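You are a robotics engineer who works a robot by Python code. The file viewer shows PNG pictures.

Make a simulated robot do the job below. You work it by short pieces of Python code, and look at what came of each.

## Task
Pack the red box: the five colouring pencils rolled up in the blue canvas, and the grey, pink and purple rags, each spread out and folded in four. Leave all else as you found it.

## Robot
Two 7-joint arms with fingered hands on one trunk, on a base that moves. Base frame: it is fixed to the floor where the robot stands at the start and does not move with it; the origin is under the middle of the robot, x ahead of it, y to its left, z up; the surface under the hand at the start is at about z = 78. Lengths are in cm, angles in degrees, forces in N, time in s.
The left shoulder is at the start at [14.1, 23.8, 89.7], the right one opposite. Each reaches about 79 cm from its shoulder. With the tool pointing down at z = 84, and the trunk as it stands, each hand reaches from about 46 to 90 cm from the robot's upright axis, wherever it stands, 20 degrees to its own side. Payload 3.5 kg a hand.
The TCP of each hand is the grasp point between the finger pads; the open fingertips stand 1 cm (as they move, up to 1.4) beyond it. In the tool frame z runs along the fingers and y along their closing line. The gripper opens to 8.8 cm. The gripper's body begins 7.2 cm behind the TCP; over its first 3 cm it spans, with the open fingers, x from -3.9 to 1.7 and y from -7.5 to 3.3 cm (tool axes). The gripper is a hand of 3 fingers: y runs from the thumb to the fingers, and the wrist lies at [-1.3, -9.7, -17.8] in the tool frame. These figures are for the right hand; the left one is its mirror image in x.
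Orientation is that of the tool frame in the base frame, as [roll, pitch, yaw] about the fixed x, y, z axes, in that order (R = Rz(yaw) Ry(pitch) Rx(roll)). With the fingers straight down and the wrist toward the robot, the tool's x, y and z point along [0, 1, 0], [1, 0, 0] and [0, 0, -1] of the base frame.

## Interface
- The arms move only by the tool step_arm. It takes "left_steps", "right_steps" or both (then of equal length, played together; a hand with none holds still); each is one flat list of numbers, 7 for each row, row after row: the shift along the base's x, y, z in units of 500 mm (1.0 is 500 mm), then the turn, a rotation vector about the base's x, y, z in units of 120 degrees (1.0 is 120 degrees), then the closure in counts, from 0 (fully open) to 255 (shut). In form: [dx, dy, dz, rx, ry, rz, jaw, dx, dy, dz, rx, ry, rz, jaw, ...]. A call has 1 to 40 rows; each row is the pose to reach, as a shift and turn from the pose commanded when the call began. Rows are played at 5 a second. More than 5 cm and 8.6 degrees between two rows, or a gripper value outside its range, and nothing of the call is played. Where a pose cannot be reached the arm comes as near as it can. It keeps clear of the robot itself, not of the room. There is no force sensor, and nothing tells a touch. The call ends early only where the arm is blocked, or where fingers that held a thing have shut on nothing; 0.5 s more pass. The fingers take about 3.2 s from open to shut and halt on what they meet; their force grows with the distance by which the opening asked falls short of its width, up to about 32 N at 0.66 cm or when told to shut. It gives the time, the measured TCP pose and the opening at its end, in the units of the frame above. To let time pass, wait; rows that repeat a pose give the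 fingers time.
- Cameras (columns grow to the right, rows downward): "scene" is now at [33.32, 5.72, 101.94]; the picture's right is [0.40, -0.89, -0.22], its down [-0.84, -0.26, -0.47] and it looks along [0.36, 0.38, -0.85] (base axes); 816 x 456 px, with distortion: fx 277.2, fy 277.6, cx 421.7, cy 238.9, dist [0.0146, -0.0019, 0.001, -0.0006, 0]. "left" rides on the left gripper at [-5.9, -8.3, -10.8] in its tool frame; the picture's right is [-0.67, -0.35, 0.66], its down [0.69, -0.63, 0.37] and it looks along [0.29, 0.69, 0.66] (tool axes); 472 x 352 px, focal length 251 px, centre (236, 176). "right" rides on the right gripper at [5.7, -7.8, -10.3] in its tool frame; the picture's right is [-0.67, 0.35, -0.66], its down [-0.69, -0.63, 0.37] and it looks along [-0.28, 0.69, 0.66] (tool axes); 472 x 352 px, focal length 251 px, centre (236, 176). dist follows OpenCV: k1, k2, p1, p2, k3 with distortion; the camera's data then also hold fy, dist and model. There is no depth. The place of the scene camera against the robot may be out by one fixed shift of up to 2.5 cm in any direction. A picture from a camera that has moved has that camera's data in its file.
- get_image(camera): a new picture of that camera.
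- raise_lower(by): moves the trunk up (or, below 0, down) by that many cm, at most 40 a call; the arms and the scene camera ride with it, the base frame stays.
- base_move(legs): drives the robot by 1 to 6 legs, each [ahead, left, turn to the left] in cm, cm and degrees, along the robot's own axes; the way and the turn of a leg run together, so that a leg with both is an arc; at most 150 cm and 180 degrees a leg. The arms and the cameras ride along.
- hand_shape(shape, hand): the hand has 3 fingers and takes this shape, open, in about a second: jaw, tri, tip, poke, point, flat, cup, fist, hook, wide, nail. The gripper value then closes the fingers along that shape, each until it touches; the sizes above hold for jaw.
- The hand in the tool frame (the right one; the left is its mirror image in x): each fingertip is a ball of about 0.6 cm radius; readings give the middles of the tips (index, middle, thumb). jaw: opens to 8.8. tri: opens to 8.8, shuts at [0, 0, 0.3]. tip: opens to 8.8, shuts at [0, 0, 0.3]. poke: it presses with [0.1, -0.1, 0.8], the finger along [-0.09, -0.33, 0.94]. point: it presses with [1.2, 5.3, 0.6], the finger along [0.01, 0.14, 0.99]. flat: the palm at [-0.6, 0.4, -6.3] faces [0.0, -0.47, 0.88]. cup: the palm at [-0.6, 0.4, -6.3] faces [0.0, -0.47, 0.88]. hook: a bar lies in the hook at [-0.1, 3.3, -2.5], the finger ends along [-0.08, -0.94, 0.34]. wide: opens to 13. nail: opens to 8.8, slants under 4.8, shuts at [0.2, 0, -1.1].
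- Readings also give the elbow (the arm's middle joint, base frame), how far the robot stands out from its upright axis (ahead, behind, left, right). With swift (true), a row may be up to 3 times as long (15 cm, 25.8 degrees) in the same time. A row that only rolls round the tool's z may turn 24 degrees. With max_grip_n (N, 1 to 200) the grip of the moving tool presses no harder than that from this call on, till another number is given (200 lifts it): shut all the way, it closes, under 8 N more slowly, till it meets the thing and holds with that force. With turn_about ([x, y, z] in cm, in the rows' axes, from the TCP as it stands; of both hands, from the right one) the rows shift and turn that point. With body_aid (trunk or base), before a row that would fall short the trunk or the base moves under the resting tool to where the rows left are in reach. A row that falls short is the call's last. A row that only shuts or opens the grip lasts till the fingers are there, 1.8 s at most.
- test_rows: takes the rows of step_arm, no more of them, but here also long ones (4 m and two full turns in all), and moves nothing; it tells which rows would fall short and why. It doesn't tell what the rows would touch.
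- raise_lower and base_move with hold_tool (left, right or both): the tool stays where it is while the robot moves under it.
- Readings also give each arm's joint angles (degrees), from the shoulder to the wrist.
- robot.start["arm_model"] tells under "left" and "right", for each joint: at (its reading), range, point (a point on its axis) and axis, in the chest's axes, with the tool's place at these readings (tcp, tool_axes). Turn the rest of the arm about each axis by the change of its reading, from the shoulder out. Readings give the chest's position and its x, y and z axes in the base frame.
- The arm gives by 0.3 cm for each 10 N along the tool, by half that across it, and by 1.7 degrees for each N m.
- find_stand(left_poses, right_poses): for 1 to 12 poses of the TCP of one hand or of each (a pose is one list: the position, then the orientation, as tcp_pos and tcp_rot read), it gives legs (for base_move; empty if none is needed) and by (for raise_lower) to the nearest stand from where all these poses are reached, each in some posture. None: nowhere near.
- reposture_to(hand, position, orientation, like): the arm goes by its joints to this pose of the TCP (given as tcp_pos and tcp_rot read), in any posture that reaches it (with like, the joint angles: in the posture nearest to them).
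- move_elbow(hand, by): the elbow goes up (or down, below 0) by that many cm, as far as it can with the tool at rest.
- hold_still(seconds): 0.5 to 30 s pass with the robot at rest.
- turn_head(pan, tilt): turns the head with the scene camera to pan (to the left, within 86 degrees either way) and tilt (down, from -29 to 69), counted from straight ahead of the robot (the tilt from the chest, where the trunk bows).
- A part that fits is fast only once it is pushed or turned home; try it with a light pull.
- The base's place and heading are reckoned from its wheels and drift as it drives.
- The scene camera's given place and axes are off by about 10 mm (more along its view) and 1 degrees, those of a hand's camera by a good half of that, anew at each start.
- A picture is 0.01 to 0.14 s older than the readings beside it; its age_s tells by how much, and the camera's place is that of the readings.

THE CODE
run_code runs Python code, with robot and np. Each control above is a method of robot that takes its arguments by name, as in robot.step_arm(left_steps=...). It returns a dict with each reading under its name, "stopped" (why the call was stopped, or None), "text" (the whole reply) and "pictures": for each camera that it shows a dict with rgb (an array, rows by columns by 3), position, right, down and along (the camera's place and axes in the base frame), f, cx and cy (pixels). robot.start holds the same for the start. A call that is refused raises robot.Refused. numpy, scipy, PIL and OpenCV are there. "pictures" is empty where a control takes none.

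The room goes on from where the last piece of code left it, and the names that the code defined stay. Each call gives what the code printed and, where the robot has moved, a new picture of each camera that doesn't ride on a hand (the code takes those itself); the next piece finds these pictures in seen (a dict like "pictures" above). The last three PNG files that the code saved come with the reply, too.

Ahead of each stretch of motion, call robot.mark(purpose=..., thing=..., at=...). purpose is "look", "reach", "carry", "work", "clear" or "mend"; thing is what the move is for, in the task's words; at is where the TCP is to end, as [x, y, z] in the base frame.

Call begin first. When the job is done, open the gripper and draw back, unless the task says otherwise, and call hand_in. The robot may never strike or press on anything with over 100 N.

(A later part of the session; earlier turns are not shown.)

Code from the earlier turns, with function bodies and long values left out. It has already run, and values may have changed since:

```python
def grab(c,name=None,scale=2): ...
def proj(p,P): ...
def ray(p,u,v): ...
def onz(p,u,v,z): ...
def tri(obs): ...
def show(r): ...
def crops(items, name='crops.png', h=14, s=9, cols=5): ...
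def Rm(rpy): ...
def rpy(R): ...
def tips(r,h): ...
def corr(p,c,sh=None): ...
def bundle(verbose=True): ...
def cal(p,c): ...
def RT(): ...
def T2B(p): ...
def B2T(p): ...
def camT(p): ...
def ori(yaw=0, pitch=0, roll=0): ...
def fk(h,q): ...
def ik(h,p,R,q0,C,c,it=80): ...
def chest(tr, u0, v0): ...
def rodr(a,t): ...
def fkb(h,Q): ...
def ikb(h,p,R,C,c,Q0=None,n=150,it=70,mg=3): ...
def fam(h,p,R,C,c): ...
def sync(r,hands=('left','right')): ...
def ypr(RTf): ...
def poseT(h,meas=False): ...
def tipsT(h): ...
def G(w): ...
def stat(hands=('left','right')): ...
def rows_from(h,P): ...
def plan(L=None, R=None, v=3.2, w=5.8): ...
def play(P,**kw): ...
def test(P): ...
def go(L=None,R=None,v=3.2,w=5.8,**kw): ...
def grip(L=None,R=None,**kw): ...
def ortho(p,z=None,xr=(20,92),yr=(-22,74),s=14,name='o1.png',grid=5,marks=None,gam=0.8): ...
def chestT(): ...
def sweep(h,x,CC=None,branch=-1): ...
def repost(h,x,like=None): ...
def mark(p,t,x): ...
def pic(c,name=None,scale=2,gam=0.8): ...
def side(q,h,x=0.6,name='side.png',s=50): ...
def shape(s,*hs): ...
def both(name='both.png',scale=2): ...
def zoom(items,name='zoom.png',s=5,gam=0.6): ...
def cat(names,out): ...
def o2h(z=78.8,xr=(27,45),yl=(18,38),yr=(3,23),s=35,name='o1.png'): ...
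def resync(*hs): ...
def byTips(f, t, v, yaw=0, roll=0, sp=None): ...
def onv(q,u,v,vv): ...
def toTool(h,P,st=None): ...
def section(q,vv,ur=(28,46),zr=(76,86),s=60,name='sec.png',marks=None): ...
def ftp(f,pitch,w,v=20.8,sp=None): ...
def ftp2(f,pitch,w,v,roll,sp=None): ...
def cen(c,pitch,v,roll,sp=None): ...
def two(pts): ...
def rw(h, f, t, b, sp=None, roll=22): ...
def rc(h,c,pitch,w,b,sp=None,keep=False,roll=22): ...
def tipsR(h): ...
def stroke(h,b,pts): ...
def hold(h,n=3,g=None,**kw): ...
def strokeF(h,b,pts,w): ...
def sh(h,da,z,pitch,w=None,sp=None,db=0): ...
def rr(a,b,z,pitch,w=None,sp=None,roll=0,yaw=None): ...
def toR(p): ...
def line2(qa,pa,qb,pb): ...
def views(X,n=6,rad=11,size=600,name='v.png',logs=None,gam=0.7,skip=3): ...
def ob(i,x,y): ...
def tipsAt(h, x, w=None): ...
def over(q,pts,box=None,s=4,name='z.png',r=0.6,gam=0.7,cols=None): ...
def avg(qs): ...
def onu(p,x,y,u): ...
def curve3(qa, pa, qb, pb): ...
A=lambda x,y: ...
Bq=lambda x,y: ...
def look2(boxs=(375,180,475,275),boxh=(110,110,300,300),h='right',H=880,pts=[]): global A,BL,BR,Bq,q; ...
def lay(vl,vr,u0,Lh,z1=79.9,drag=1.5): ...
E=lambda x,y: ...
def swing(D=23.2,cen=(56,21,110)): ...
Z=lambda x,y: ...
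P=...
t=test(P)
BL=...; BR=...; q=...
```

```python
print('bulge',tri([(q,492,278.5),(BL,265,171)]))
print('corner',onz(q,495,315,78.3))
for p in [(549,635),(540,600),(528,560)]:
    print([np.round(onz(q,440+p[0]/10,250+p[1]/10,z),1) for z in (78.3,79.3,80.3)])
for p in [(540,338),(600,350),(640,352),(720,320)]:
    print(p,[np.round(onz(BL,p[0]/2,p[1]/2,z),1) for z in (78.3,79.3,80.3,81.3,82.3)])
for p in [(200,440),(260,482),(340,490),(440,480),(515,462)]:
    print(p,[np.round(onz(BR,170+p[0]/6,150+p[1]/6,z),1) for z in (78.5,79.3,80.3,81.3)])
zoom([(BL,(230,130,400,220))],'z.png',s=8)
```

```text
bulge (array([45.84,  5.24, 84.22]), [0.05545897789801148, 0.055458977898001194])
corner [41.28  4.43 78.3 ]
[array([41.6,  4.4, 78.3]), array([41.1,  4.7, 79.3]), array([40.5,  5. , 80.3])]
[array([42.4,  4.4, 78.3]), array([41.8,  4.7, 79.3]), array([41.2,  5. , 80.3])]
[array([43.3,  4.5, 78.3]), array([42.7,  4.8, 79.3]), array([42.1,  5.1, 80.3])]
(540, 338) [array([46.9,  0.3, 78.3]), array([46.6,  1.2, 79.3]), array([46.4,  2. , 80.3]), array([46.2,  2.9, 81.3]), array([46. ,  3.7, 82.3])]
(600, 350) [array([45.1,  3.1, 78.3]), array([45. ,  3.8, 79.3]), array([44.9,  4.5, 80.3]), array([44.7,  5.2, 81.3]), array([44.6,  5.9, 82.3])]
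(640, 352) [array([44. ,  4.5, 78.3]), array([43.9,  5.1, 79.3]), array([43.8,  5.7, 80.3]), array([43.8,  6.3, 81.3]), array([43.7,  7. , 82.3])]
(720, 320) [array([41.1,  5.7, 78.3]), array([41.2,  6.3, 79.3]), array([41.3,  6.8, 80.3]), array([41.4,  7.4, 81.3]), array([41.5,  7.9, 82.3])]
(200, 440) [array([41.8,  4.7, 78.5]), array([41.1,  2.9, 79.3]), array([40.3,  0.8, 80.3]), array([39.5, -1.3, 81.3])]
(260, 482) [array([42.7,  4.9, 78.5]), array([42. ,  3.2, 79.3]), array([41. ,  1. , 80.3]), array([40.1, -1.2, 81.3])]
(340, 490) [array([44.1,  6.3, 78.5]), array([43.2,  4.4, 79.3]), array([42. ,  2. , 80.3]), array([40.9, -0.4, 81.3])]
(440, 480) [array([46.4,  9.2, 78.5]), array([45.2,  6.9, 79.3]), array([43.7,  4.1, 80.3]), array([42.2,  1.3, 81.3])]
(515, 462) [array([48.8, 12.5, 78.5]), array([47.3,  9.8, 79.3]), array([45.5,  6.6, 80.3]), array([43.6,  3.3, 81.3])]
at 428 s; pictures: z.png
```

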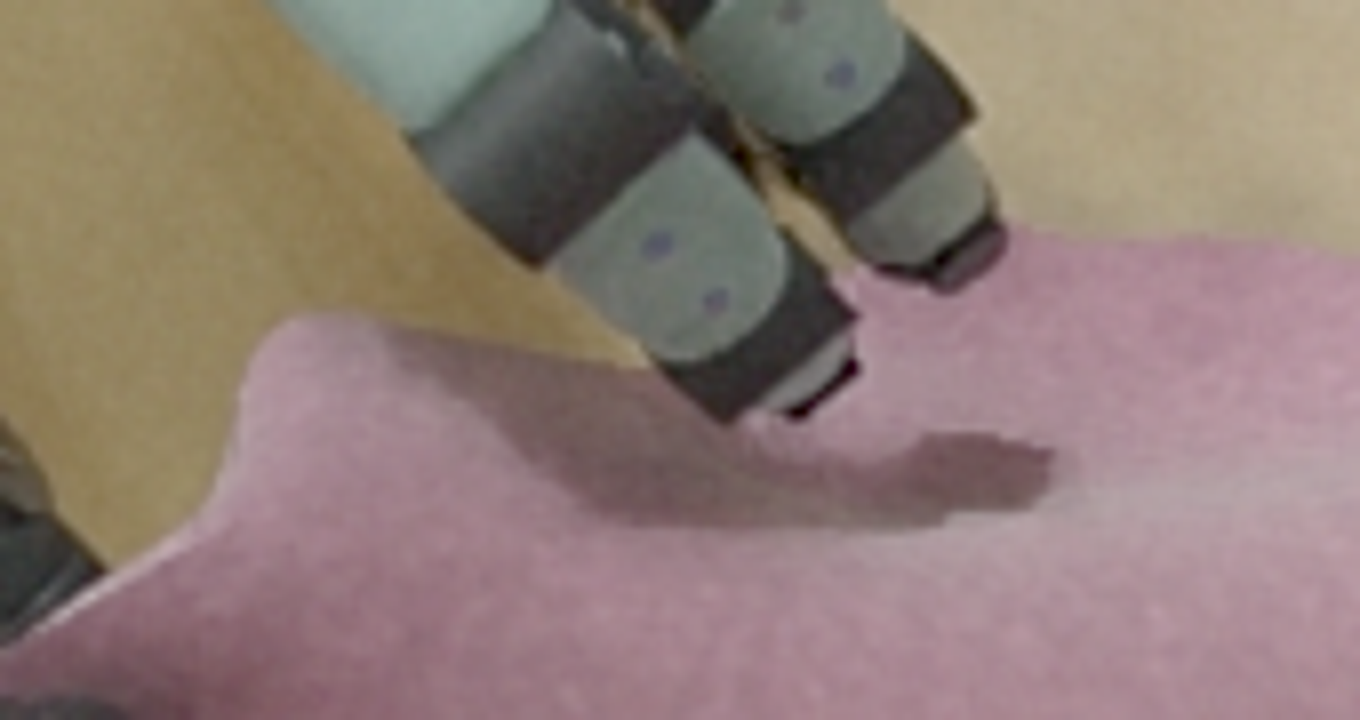

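```python
def parts(h,x):
    sx=-1 if h=='left' else 1
    p={'cam':[5.7*sx,-7.8,-10.3] if h=='right' else [-5.9,-8.3,-10.8],'wrist':[-1.3*sx,-9.7,-17.8],'b1':[-3.9*sx,3.3,-7.2],'b2':[-3.9*sx,-7.5,-7.2],'b3':[1.7*sx,-7.5,-7.2],'thb':[2*sx,-5.7,-5],'pip':[-2.0*sx,5.5,-4]}
    return {k:np.round(np.array(x[:3])+ori(*x[3:6])@np.array(v),1).tolist() for k,v in p.items()}
for x in [(45,5,80.2,90,25,-20,4),(45,5,80.2,100,22,-20,4),(45,5,80.2,90,25,-30,4)]:
    print(x,np.round(tipsAt('right',x),1).tolist(),parts('right',x))
    print(test(plan(R=[x]))[:200])
print(parts('left',poseT('left')))
```

```text
(45, 5, 80.2, 90, 25, -20, 4) [[44.6, 7.5, 80.9], [46.0, 7.3, 81.4], [45.1, 2.7, 78.9]] {'cam': [36.1, -5.3, 83.9], 'wrist': [40.1, -11.0, 91.7], 'b1': [46.2, 4.6, 88.9], 'b2': [46.2, -5.2, 84.4], 'b3': [40.9, -4.4, 82.6], 'thb': [41.4, -1.9, 81.4], 'pip': [45.5, 8.1, 86.6]}
every row is in reach
right fingertips at the last pose, as now bent (base frame): [[42.1, 16.5, 80.9], [43.4, 16.6, 81.3], [43.4, 12.3, 79.1]]
(45, 5, 80.2, 100, 22, -20, 4) [[44.2, 7.5, 80.8], [45.6, 7.5, 81.2], [45.5, 2.7, 79.0]] {'cam': [38.0, -6.5, 84.4], 'wrist': [42.9, -11.0, 92.5], 'b1': [46.2, 5.2, 88.9], 'b2': [47.9, -4.6, 84.9], 'b3': [42.6, -4.8, 83.1], 'thb': [42.6, -2.3, 81.8], 'pip': [44.9, 8.5, 86.4]}
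every row is in reach
right fingertips at the last pose, as now bent (base frame): [[41.7, 16.4, 80.8], [43.0, 16.7, 81.2], [43.8, 12.3, 79.2]]
(45, 5, 80.2, 90, 25, -30, 4) [[44.7, 7.6, 80.8], [46.0, 7.3, 81.5], [45.1, 2.7, 78.9]] {'cam': [34.9, -4.6, 82.4], 'wrist': [37.2, -10.6, 90.7], 'b1': [44.8, 4.5, 89.0], 'b2': [44.8, -5.3, 84.4], 'b3': [39.9, -4.1, 81.9], 'thb': [40.8, -1.6, 80.8], 'pip': [44.7, 8.1, 86.6]}
every row is in reach
right fingertips at the last pose, as now bent (base frame): [[42.2, 16.6, 80.8], [43.4, 16.5, 81.5], [43.5, 12.3, 79.1]]
{'cam': [42.9, 15.4, 96.3], 'wrist': [50.1, 16.6, 103.4], 'b1': [52.7, 3.9, 92.4], 'b2': [52.7, 14.7, 92.7], 'b3': [47.1, 14.7, 92.7], 'thb': [46.8, 13.0, 90.5], 'pip': [50.8, 1.8, 89.1]}
at 428 s; pictures: scene
```

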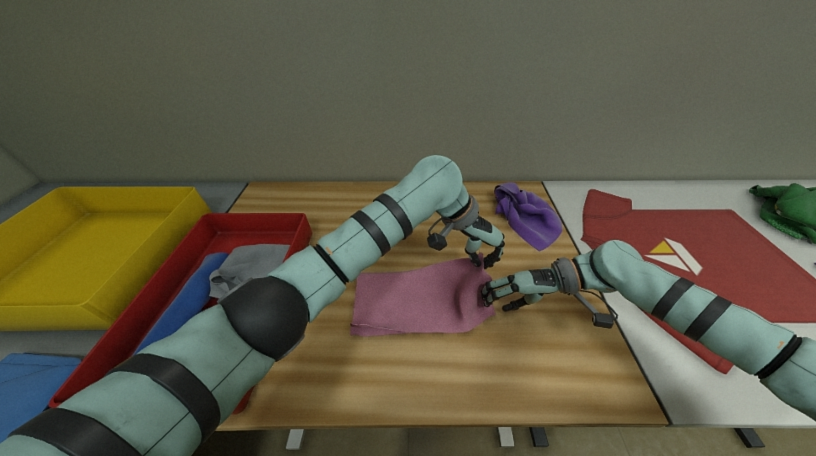

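```python
for x in [(44,4.7,80.35,125,25,-30,4.4),(44,4.7,80.3,130,22,-35,4.4),(44,4.7,80.3,120,25,-28,5)]:
    print(x,np.round(tipsAt('right',x),1).tolist(),parts('right',x))
    print(test(plan(R=[x]))[:200])
    y=list(x);y[1]+=3.5;print(test(plan(R=[x,y]))[:200])
```

```text
(44, 4.7, 80.35, 125, 25, -30, 4.4) [[42.2, 6.8, 81.1], [43.4, 7.3, 81.7], [45.5, 2.7, 78.9]] {'cam': [41.3, -9.0, 82.6], 'wrist': [46.6, -12.5, 90.8], 'b1': [44.1, 4.2, 89.2], 'b2': [49.7, -3.8, 84.6], 'b3': [45.0, -5.6, 82.1], 'thb': [44.3, -3.1, 81.0], 'pip': [42.0, 7.1, 86.7]}
every row is in reach
right fingertips at the last pose, as now bent (base frame): [[40.1, 15.2, 81.0], [41.1, 15.9, 81.6], [43.6, 12.4, 79.2]]
every row is in reach
right fingertips at the last pose, as now bent (base frame): [[39.3, 18.6, 81.0], [40.4, 19.3, 81.6], [42.9, 15.8, 79.2]]
(44, 4.7, 80.3, 130, 22, -35, 4.4) [[42.0, 6.7, 80.9], [43.1, 7.2, 81.6], [45.8, 2.8, 79.0]] {'cam': [41.8, -9.1, 82.2], 'wrist': [46.5, -12.5, 90.9], 'b1': [43.3, 4.1, 89.1], 'b2': [49.7, -3.6, 85.0], 'b3': [45.4, -5.6, 82.1], 'thb': [44.7, -3.1, 80.9], 'pip': [41.3, 6.9, 86.5]}
every row is in reach
right fingertips at the last pose, as now bent (base frame): [[40.0, 15.1, 80.8], [40.9, 15.8, 81.5], [43.8, 12.5, 79.3]]
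every row is in reach
right fingertips at the last pose, as now bent (base frame): [[39.2, 18.5, 80.8], [40.2, 19.2, 81.5], [43.1, 16.0, 79.3]]
(44, 4.7, 80.3, 120, 25, -28, 5) [[42.2, 7.2, 81.2], [43.5, 7.5, 81.8], [45.5, 2.4, 78.8]] {'cam': [40.3, -8.7, 82.8], 'wrist': [45.6, -12.5, 91.0], 'b1': [44.3, 4.3, 89.1], 'b2': [49.2, -4.2, 84.6], 'b3': [44.3, -5.7, 82.2], 'thb': [43.8, -3.1, 81.0], 'pip': [42.4, 7.3, 86.7]}
every row is in reach
right fingertips at the last pose, as now bent (base frame): [[40.2, 15.3, 80.9], [41.3, 16.0, 81.5], [43.5, 12.3, 79.2]]
every row is in reach
right fingertips at the last pose, as now bent (base frame): [[39.5, 18.8, 80.9], [40.6, 19.4, 81.5], [42.8, 15.7, 79.2]]
at 428 s; pictures: scene
```

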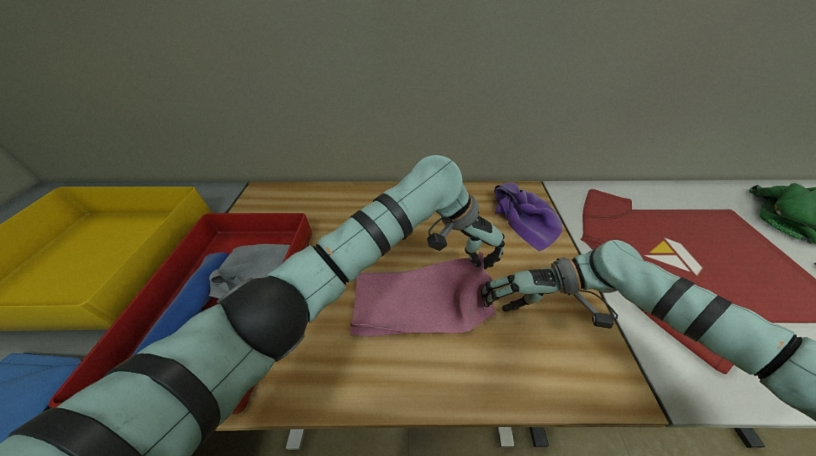

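```python
go(R=[(43.9,4.9,80.4,125,25,-30,4.4)])
stat(['right']);print(tipsT('right'))
BL,BR=both('b.png');zoom([(BR,(150,110,400,330))],'z.png',s=5)
q=pic('scene');zoom([(q,(440,240,540,350))],'z2.png',s=9)
```

```text
right meas [ 43.94   4.87  80.43 124.87  25.44 -30.07] cmd [ 43.9   4.9  80.4 125.   25.  -30. ] w 4.33 q [ 43.  47. -34.  78. 150. -87. -91.] elb [ 19. -23.  94.]
t 429.4 trunk [-19.4, 26.0] stopped None
[[42.15  6.98 81.14]
 [43.29  7.41 81.82]
 [45.5   2.92 79.11]]
at 429 s; pictures: scene, b.png, z.png, z2.png
```

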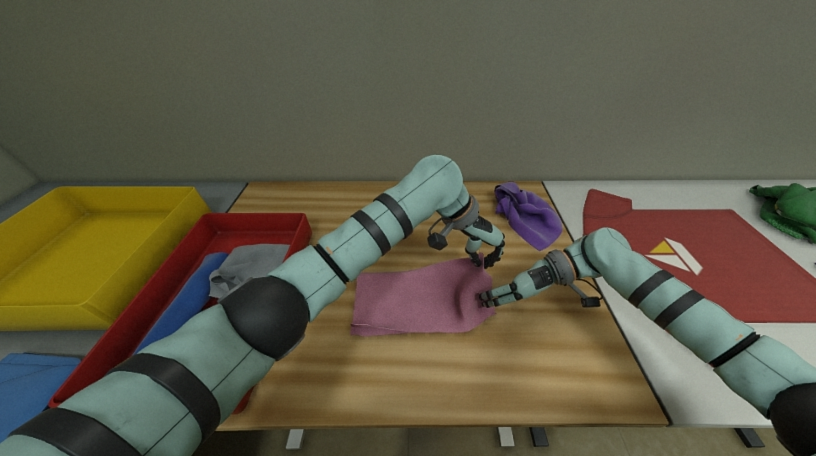

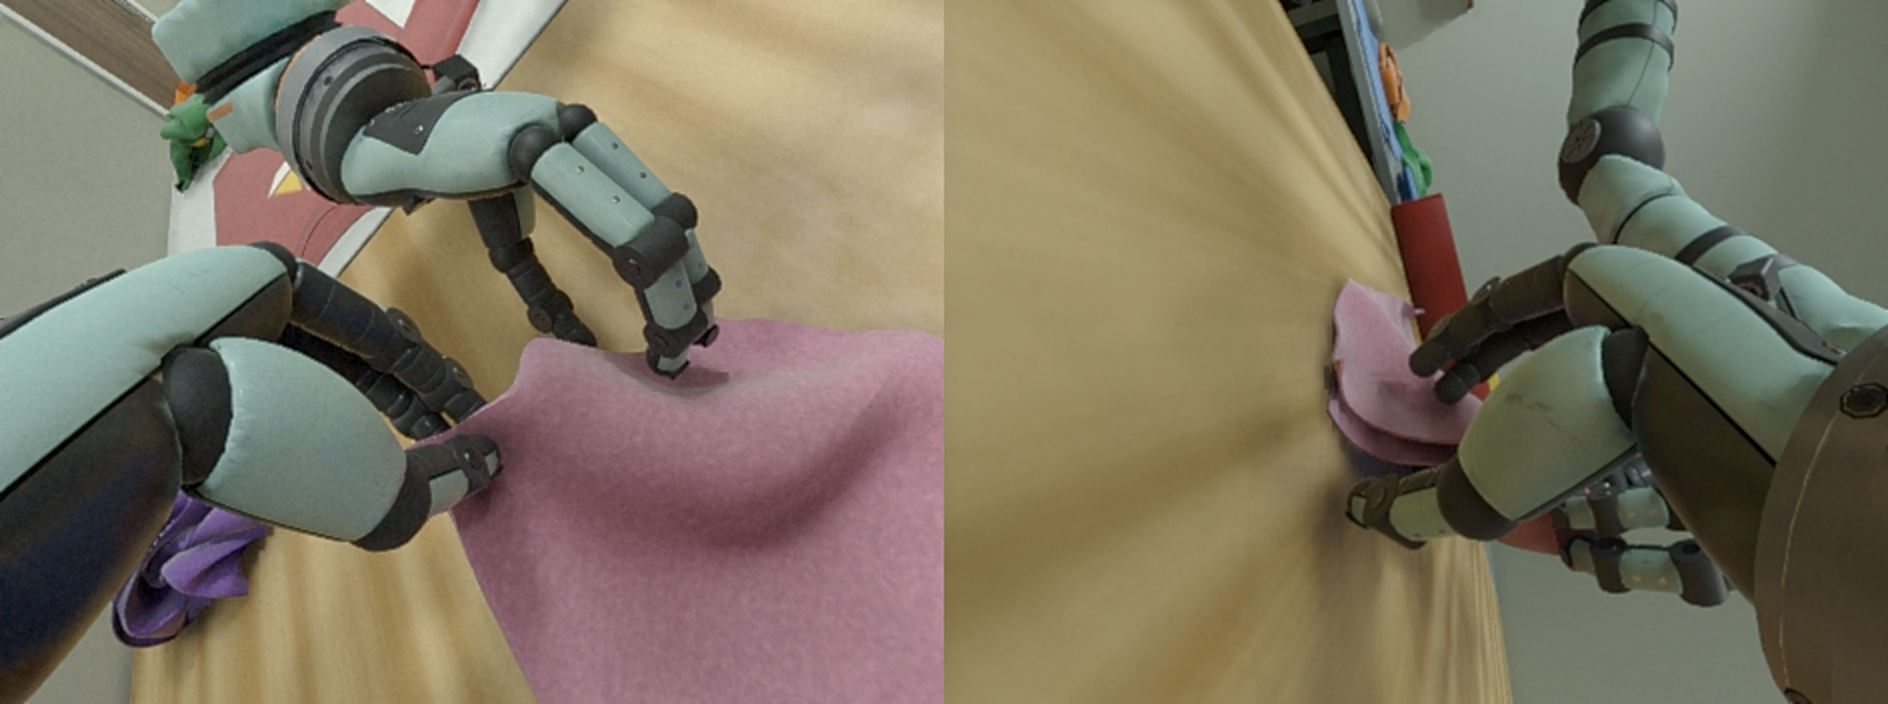

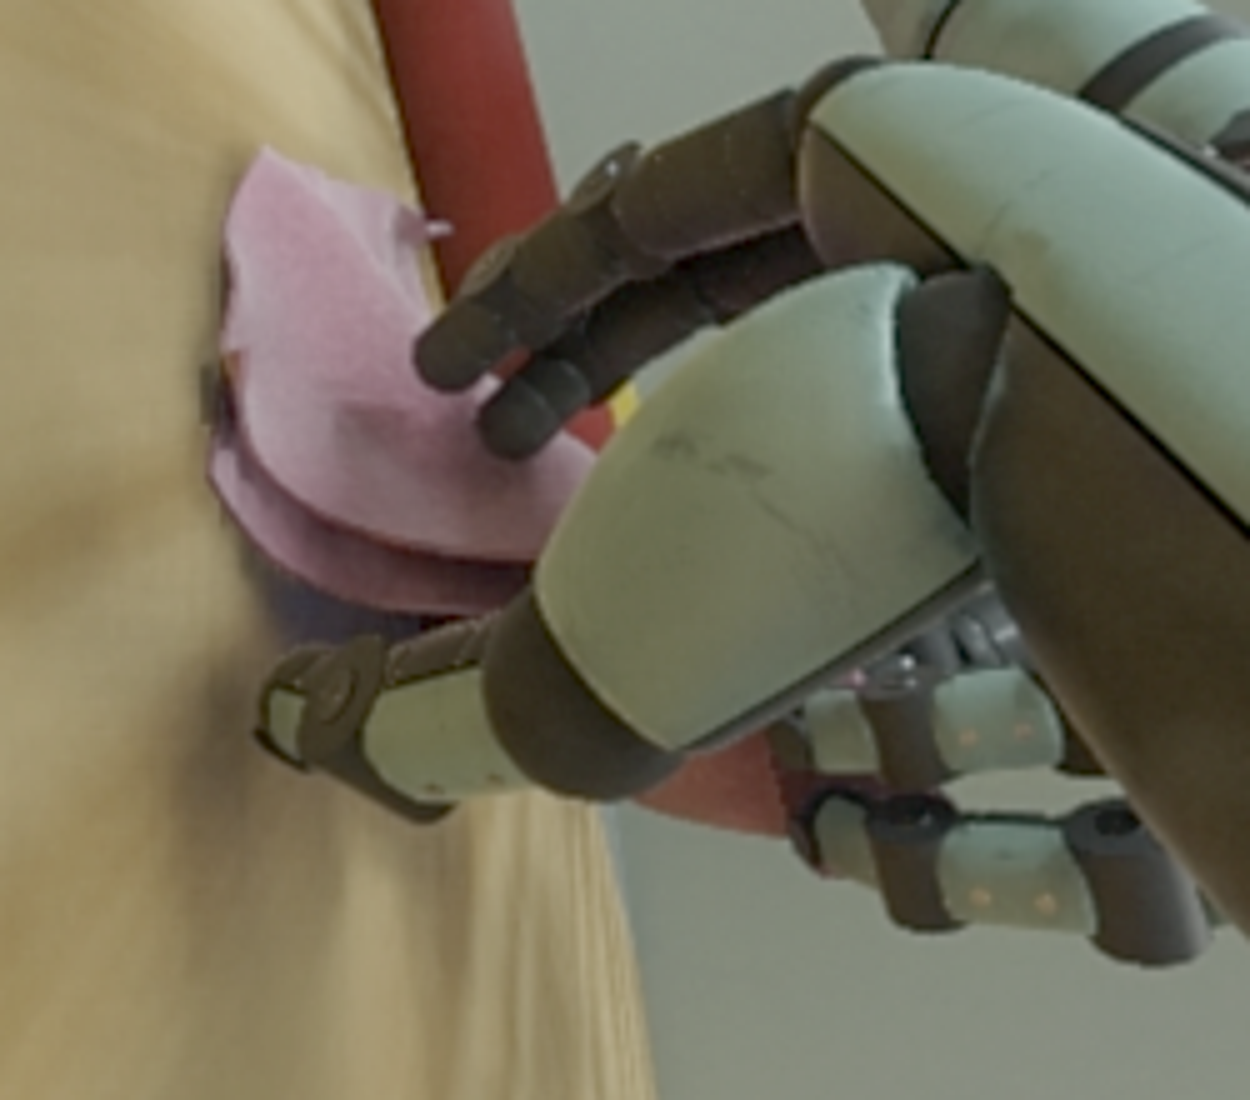

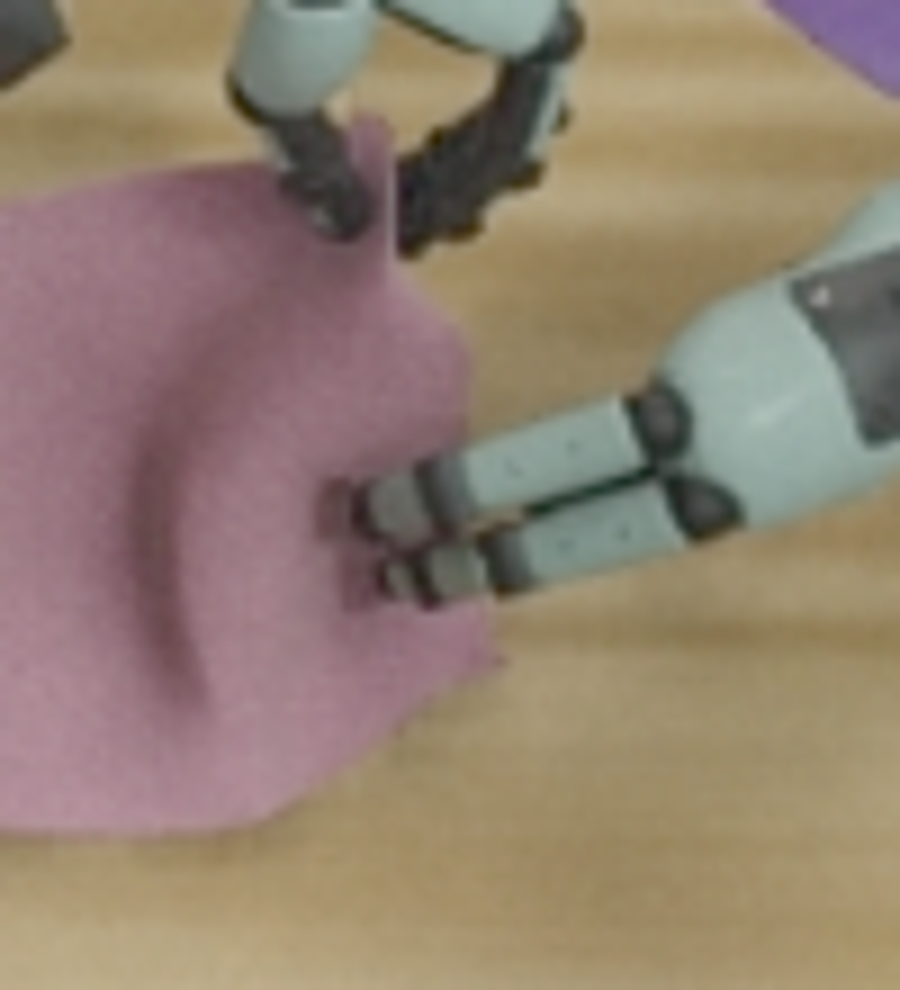

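```python
go(R=[(44.1,6.6,80.2,125,25,-30,3.8,0.9),(43.9,7.7,80.05,125,25,-30,3.2,0.7)])
stat(['right']);print(tipsT('right'))
BL,BR=both('b.png');zoom([(BR,(150,110,400,330))],'z.png',s=5)
q=pic('scene');zoom([(q,(440,240,540,350))],'z2.png',s=9)
```

```text
right meas [ 43.88   7.7   80.07 124.67  25.38 -29.94] cmd [ 43.9    7.7   80.05 125.    25.   -30.  ] w 3.08 q [ 44.  44. -36.  80. 146. -84. -90.] elb [ 20. -21.  94.]
t 430.7 trunk [-19.4, 26.0] stopped None
[[42.49  9.28 80.49]
 [43.63  9.84 81.1 ]
 [44.97  6.28 79.09]]
at 431 s; pictures: scene, b.png, z.png, z2.png
```

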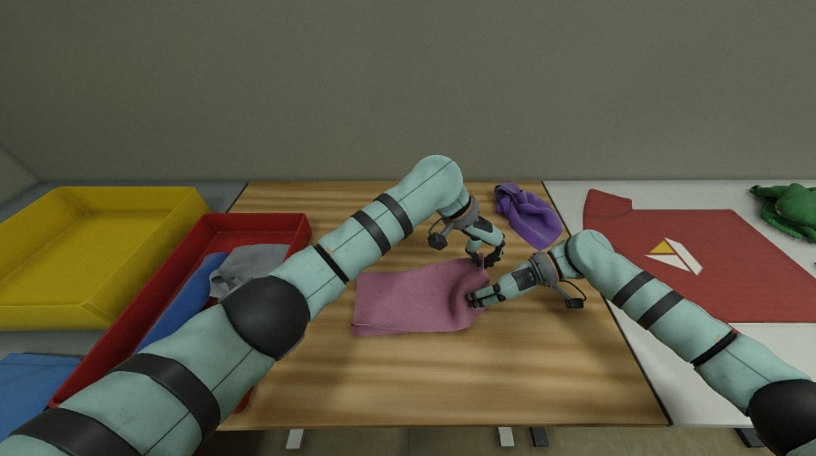

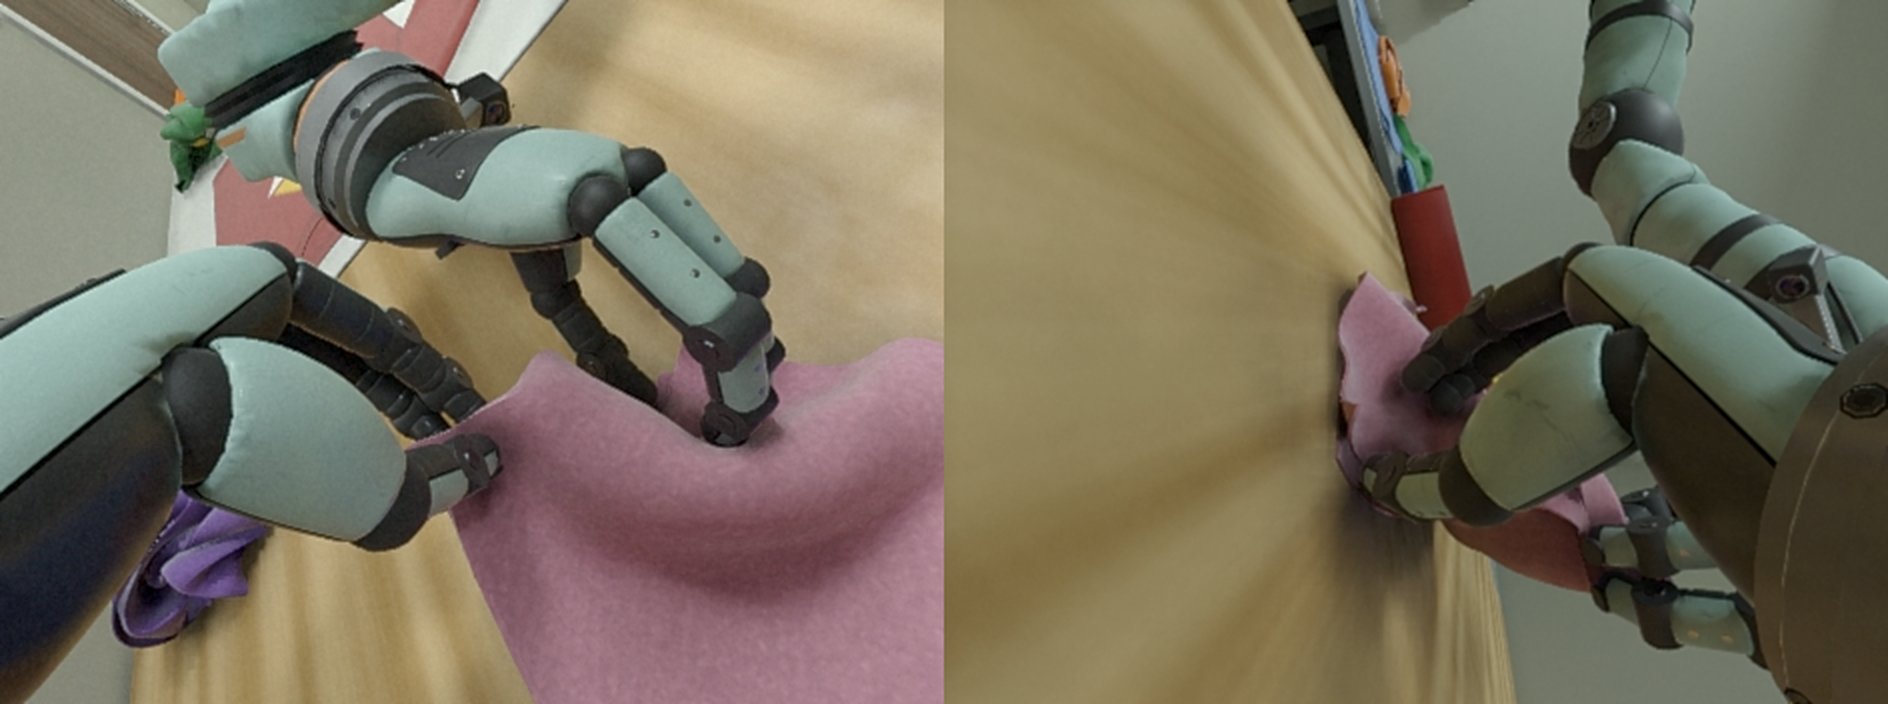

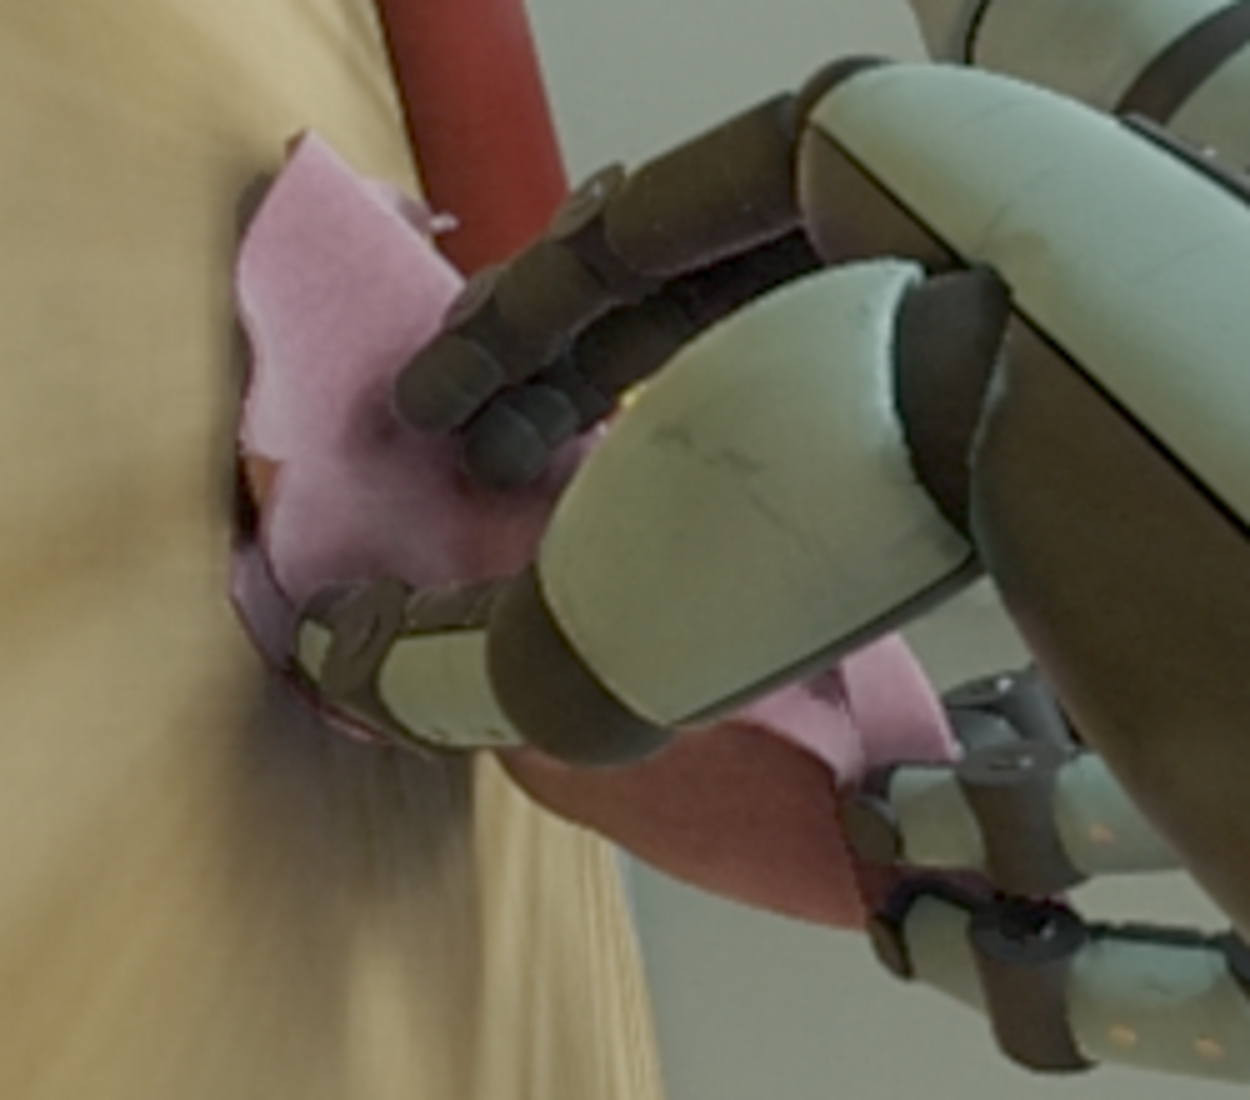

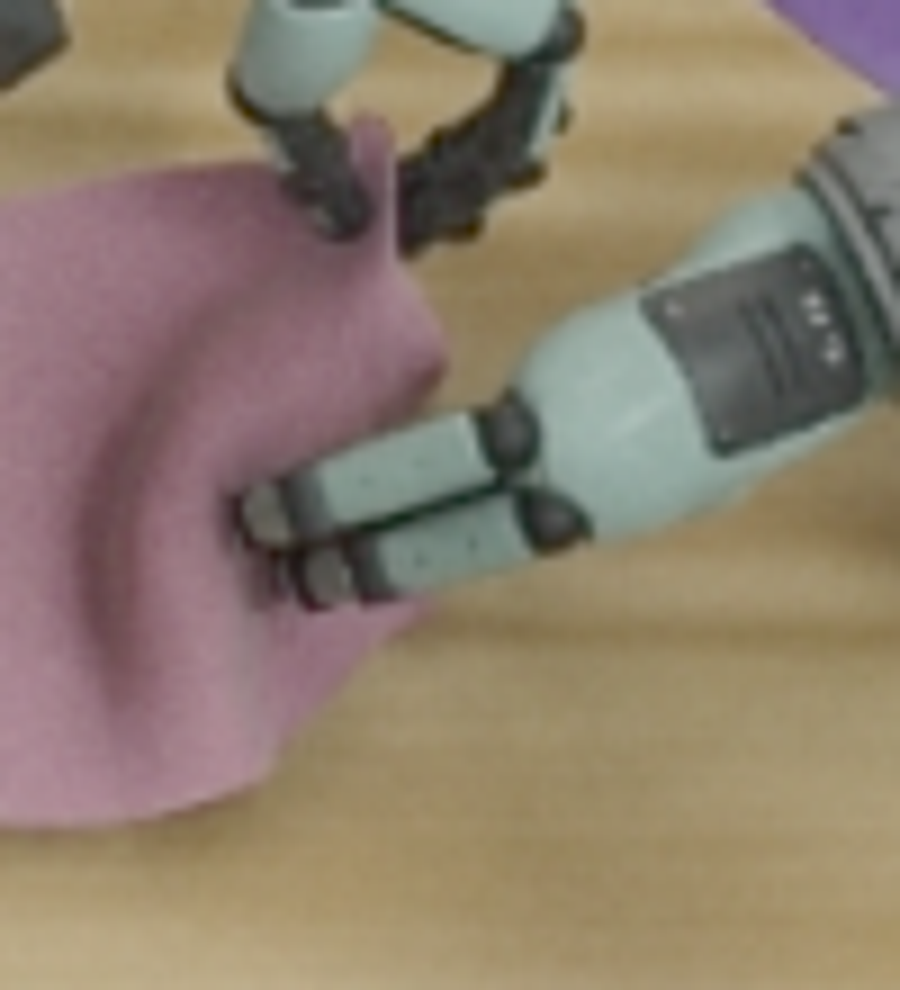

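```python
x=(44.3,5.4,80.95,125,27,-30,6.5);print(np.round(tipsAt('right',x),1),parts('right',x))
go(R=[x+(0.9,)])
stat(['right']);print(tipsT('right'))
BL,BR=both('b.png');zoom([(BR,(150,110,400,330))],'z.png',s=5)
q=pic('scene');zoom([(q,(440,240,540,350))],'z2.png',s=9)
```

```text
[[42.   8.2 82.2]
 [43.2  8.7 82.9]
 [46.3  2.7 79. ]] {'cam': [41.6, -8.3, 82.8], 'wrist': [47.1, -12.1, 90.9], 'b1': [44.6, 4.6, 89.7], 'b2': [50.1, -3.2, 84.8], 'b3': [45.4, -5.0, 82.3], 'thb': [44.6, -2.4, 81.3], 'pip': [42.4, 7.6, 87.4]}
right meas [ 44.22   5.35  80.94 124.79  27.26 -29.78] cmd [ 44.3    5.4   80.95 125.    27.   -30.  ] w 6.51 q [ 44.  46. -34.  77. 152. -89. -90.] elb [ 20. -22.  94.]
t 432.6 trunk [-19.4, 26.0] stopped None
[[41.96  8.21 82.11]
 [43.18  8.58 82.93]
 [46.33  2.7  78.9 ]]
at 433 s; pictures: scene, b.png, z.png, z2.png
```

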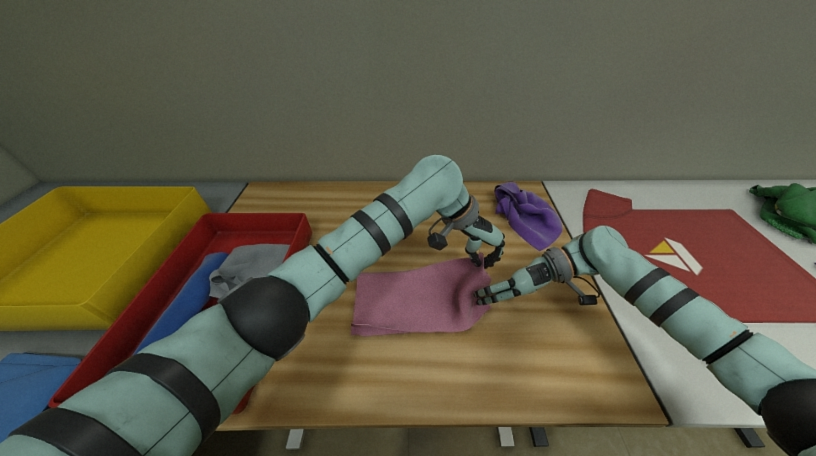

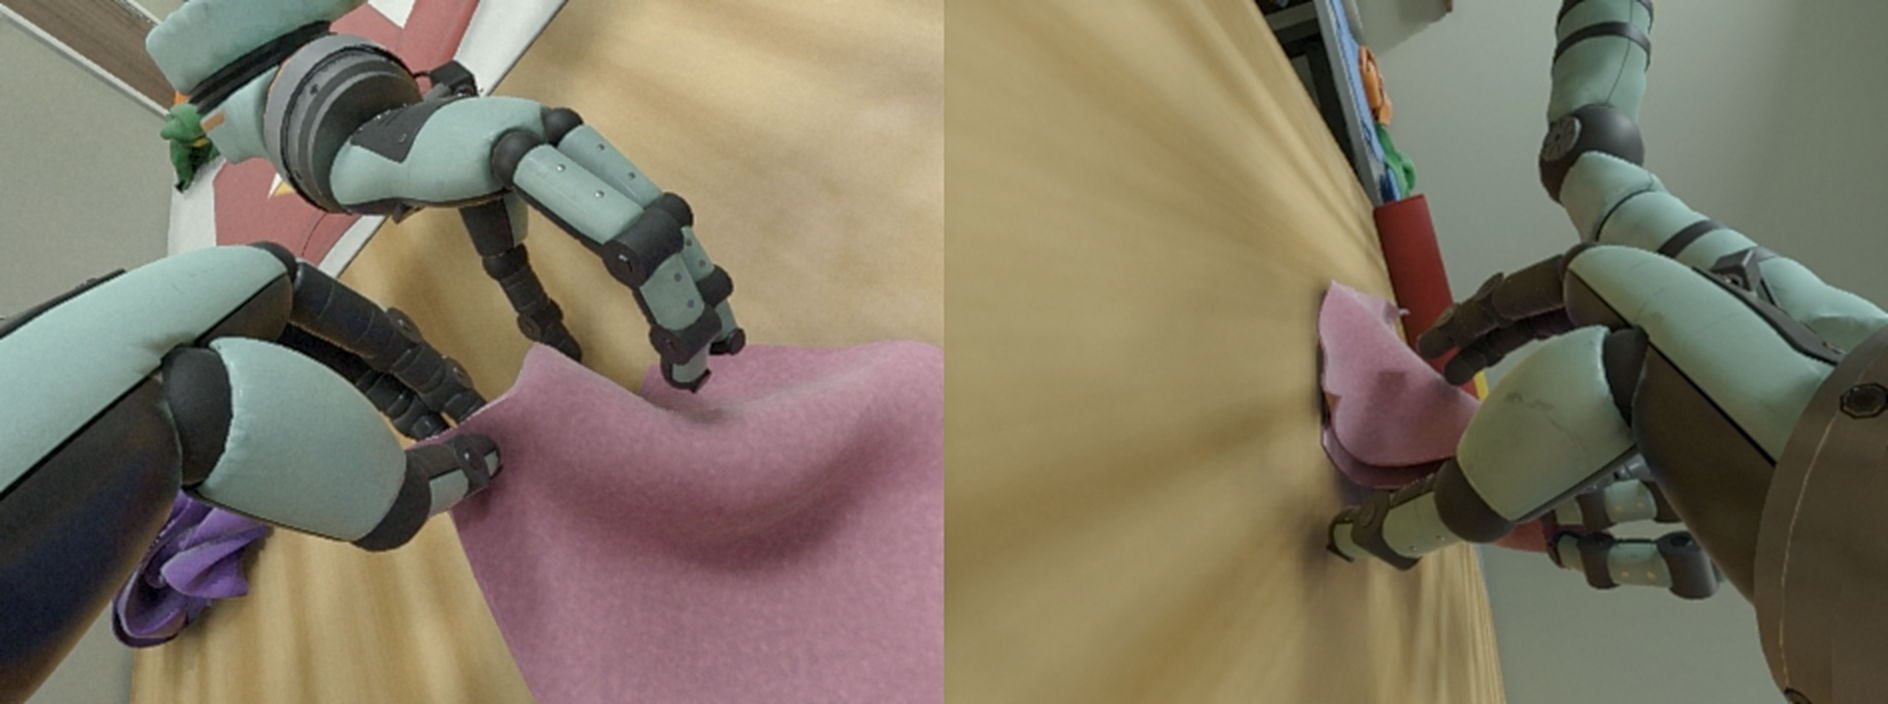

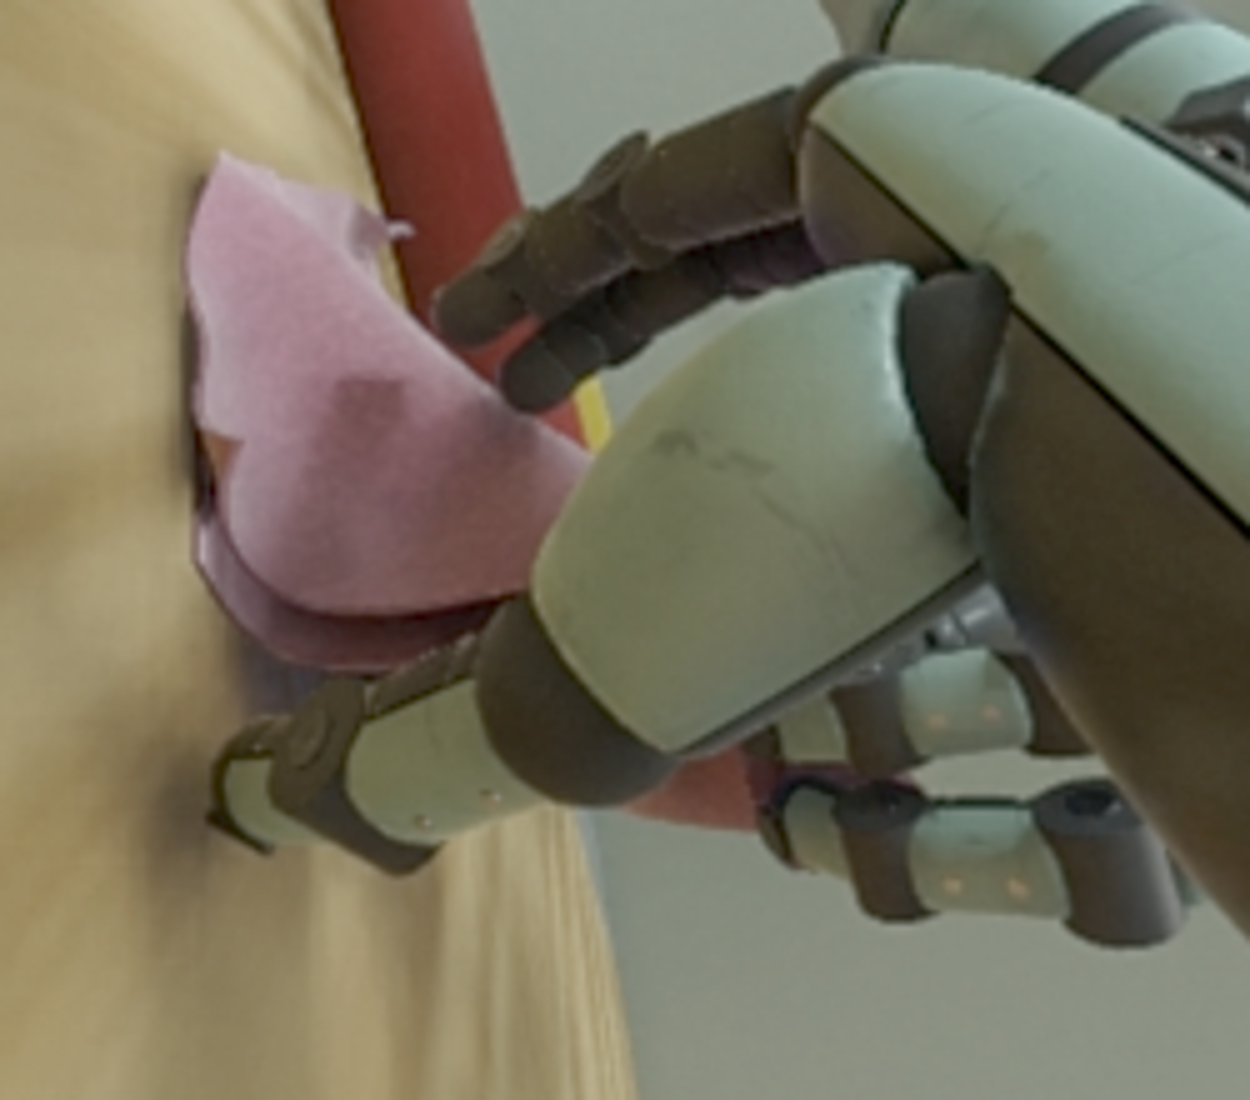

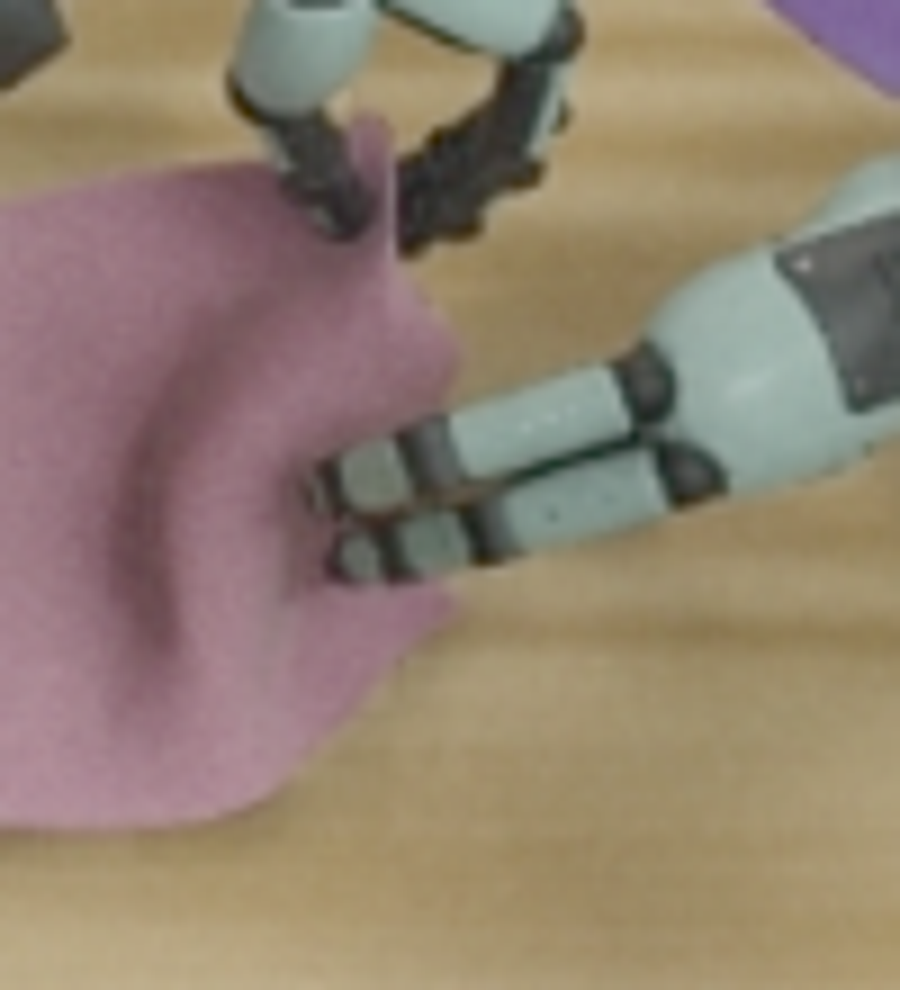

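```python
Z=lambda x,y:(150+x/5,110+y/5)
print(tri([(BR,*Z(200,555)),(q,491.1,307.2)]))
for p in [(200,555),(240,625),(280,658),(340,669),(400,666),(470,640)]:
    print(p,np.round(onv(BR,*Z(*p),5.7),1))
print('crest');
for p in [(222,152),(330,235),(420,320),(500,390),(590,455)]:
    print(p,np.round(onv(BR,*Z(*p),10.5),1))
for x in [(44.6,9.2,81.3,125,27,-22,7.8),(44.6,9.2,81.3,130,27,-25,7.8)]:
    R_=ori(*x[3:6]);print(np.round(tipsAt('right',x),1).tolist(),[np.round(x[:3]+R_@np.array(p),1).tolist() for p in ([0,-5.0,-1.8],[0,-4.9,-4.5])],parts('right',x))
    print(test(plan(R=[x]))[:100])
```

```text
(array([43.63,  4.77, 78.02]), [0.4302140800689461, 0.43021408006893047])
(200, 555) [44.1  5.7 78. ]
(240, 625) [45.2  5.7 78.2]
(280, 658) [45.8  5.7 78.6]
(340, 669) [46.1  5.7 79.4]
(400, 666) [46.2  5.7 80.2]
(470, 640) [46.1  5.7 81.2]
crest
(222, 152) [38.2 10.5 78.7]
(330, 235) [40.1 10.5 80.2]
(420, 320) [41.9 10.5 81.3]
(500, 390) [43.4 10.5 82.3]
(590, 455) [44.8 10.5 83.5]
[[41.9, 12.5, 82.9], [43.1, 13.0, 83.4], [46.9, 6.0, 79.0]] [[47.0, 4.5, 80.5], [46.8, 3.1, 82.8]] {'cam': [43.0, -4.5, 84.4], 'wrist': [49.5, -7.3, 92.0], 'b1': [45.8, 9.1, 90.0], 'b2': [51.3, 1.2, 85.1], 'b3': [46.5, -1.0, 83.3], 'thb': [45.5, 1.5, 82.2], 'pip': [43.2, 11.8, 87.8]}
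every row is in reach
right fingertips at the last pose, as now bent (base frame): [[38.8, 20.6, 82.
[[41.6, 12.2, 82.9], [42.8, 12.8, 83.5], [47.2, 6.2, 79.0]] [[47.4, 4.7, 80.5], [47.1, 3.2, 82.7]] {'cam': [43.8, -4.7, 83.9], 'wrist': [50.2, -7.3, 91.8], 'b1': [45.5, 8.9, 90.1], 'b2': [51.7, 1.6, 85.2], 'b3': [47.1, -0.9, 83.1], 'thb': [45.9, 1.5, 82.0], 'pip': [42.8, 11.5, 87.8]}
every row is in reach
right fingertips at the last pose, as now bent (base frame): [[38.6, 20.3, 82.
at 433 s; pictures: scene
```

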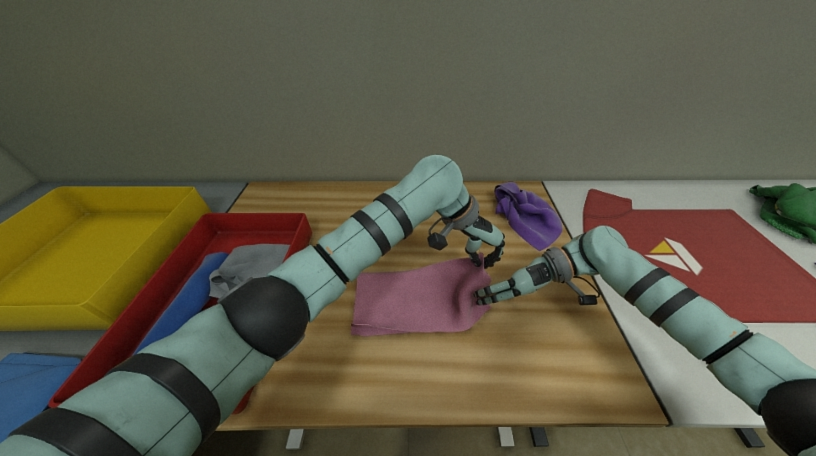

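```python
P=plan([(48.9,7.4,85.4,-90,-1.6,-15,None),(48.9,7.4,85.4,-90,-1.6,-18,None)],[(44.8,6.2,81.35,130,27,-27,7.8,0.9),(44.7,10.0,81.35,130,27,-27,7.8,0.9)]);t=test(P);print(t[:200])
if t.startswith('every'):
    play(P);stat();print(tipsT('right'))
    BL,BR=both('b.png');zoom([(BR,(150,110,400,330))],'z.png',s=5)
    q=pic('scene');zoom([(q,(440,240,540,350))],'z2.png',s=9)
```

```text
left hand would fall short: row 7 (row 7: the arm is stretched; short by 0.3 cm and 2.0 degrees; the last pose is in reach with the trunk moved by -10.0 cm; with body_aid the robot looks for a place f
at 433 s; pictures: scene
```

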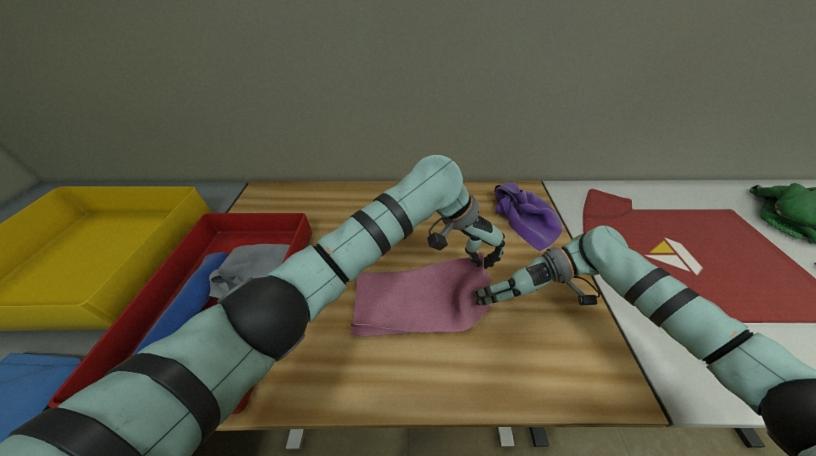

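```python
P=plan([(48.8,7.4,85.5,-90,3,-8,None),(48.8,7.4,85.5,-90,5,-10,None)],[(44.7,6.2,81.35,130,27,-28,7.8,0.9),(44.6,10.0,81.35,130,27,-28,7.8,0.9)]);t=test(P);print(t[:200])
if t.startswith('every'):
    play(P);stat();print(tipsT('right'))
    BL,BR=both('b.png');zoom([(BR,(150,110,400,330))],'z.png',s=5)
    q=pic('scene');zoom([(q,(440,240,540,350))],'z2.png',s=9)
```

```text
every row is in reach
left fingertips at the last pose, as now bent (base frame): [[45.8, 16.4, 85.4], [47.2, 16.7, 85.1], [46.0, 17.8, 85.5]]
right fingertips at the last pose, as now bent (base fram
left meas [ 48.81   7.43  85.51 -90.02   5.02  -9.94] cmd [ 48.8   7.4  85.5 -90.    5.  -10. ] w 0.9 q [ 77.   2. -31.  44. 103. -92. -22.] elb [ 30.  36. 101.]
right meas [ 44.59   9.96  81.41 129.88  27.43 -28.2 ] cmd [ 44.6   10.    81.35 130.    27.   -28.  ] w 7.92 q [ 49.  39. -36.  72. 150. -94. -85.] elb [ 23. -18.  94.]
t 435.0 trunk [-19.4, 26.0] stopped None
[[41.61 13.03 82.9 ]
 [42.93 13.67 83.65]
 [47.23  6.97 79.07]]
at 435 s; pictures: scene, b.png, z.png, z2.png
```

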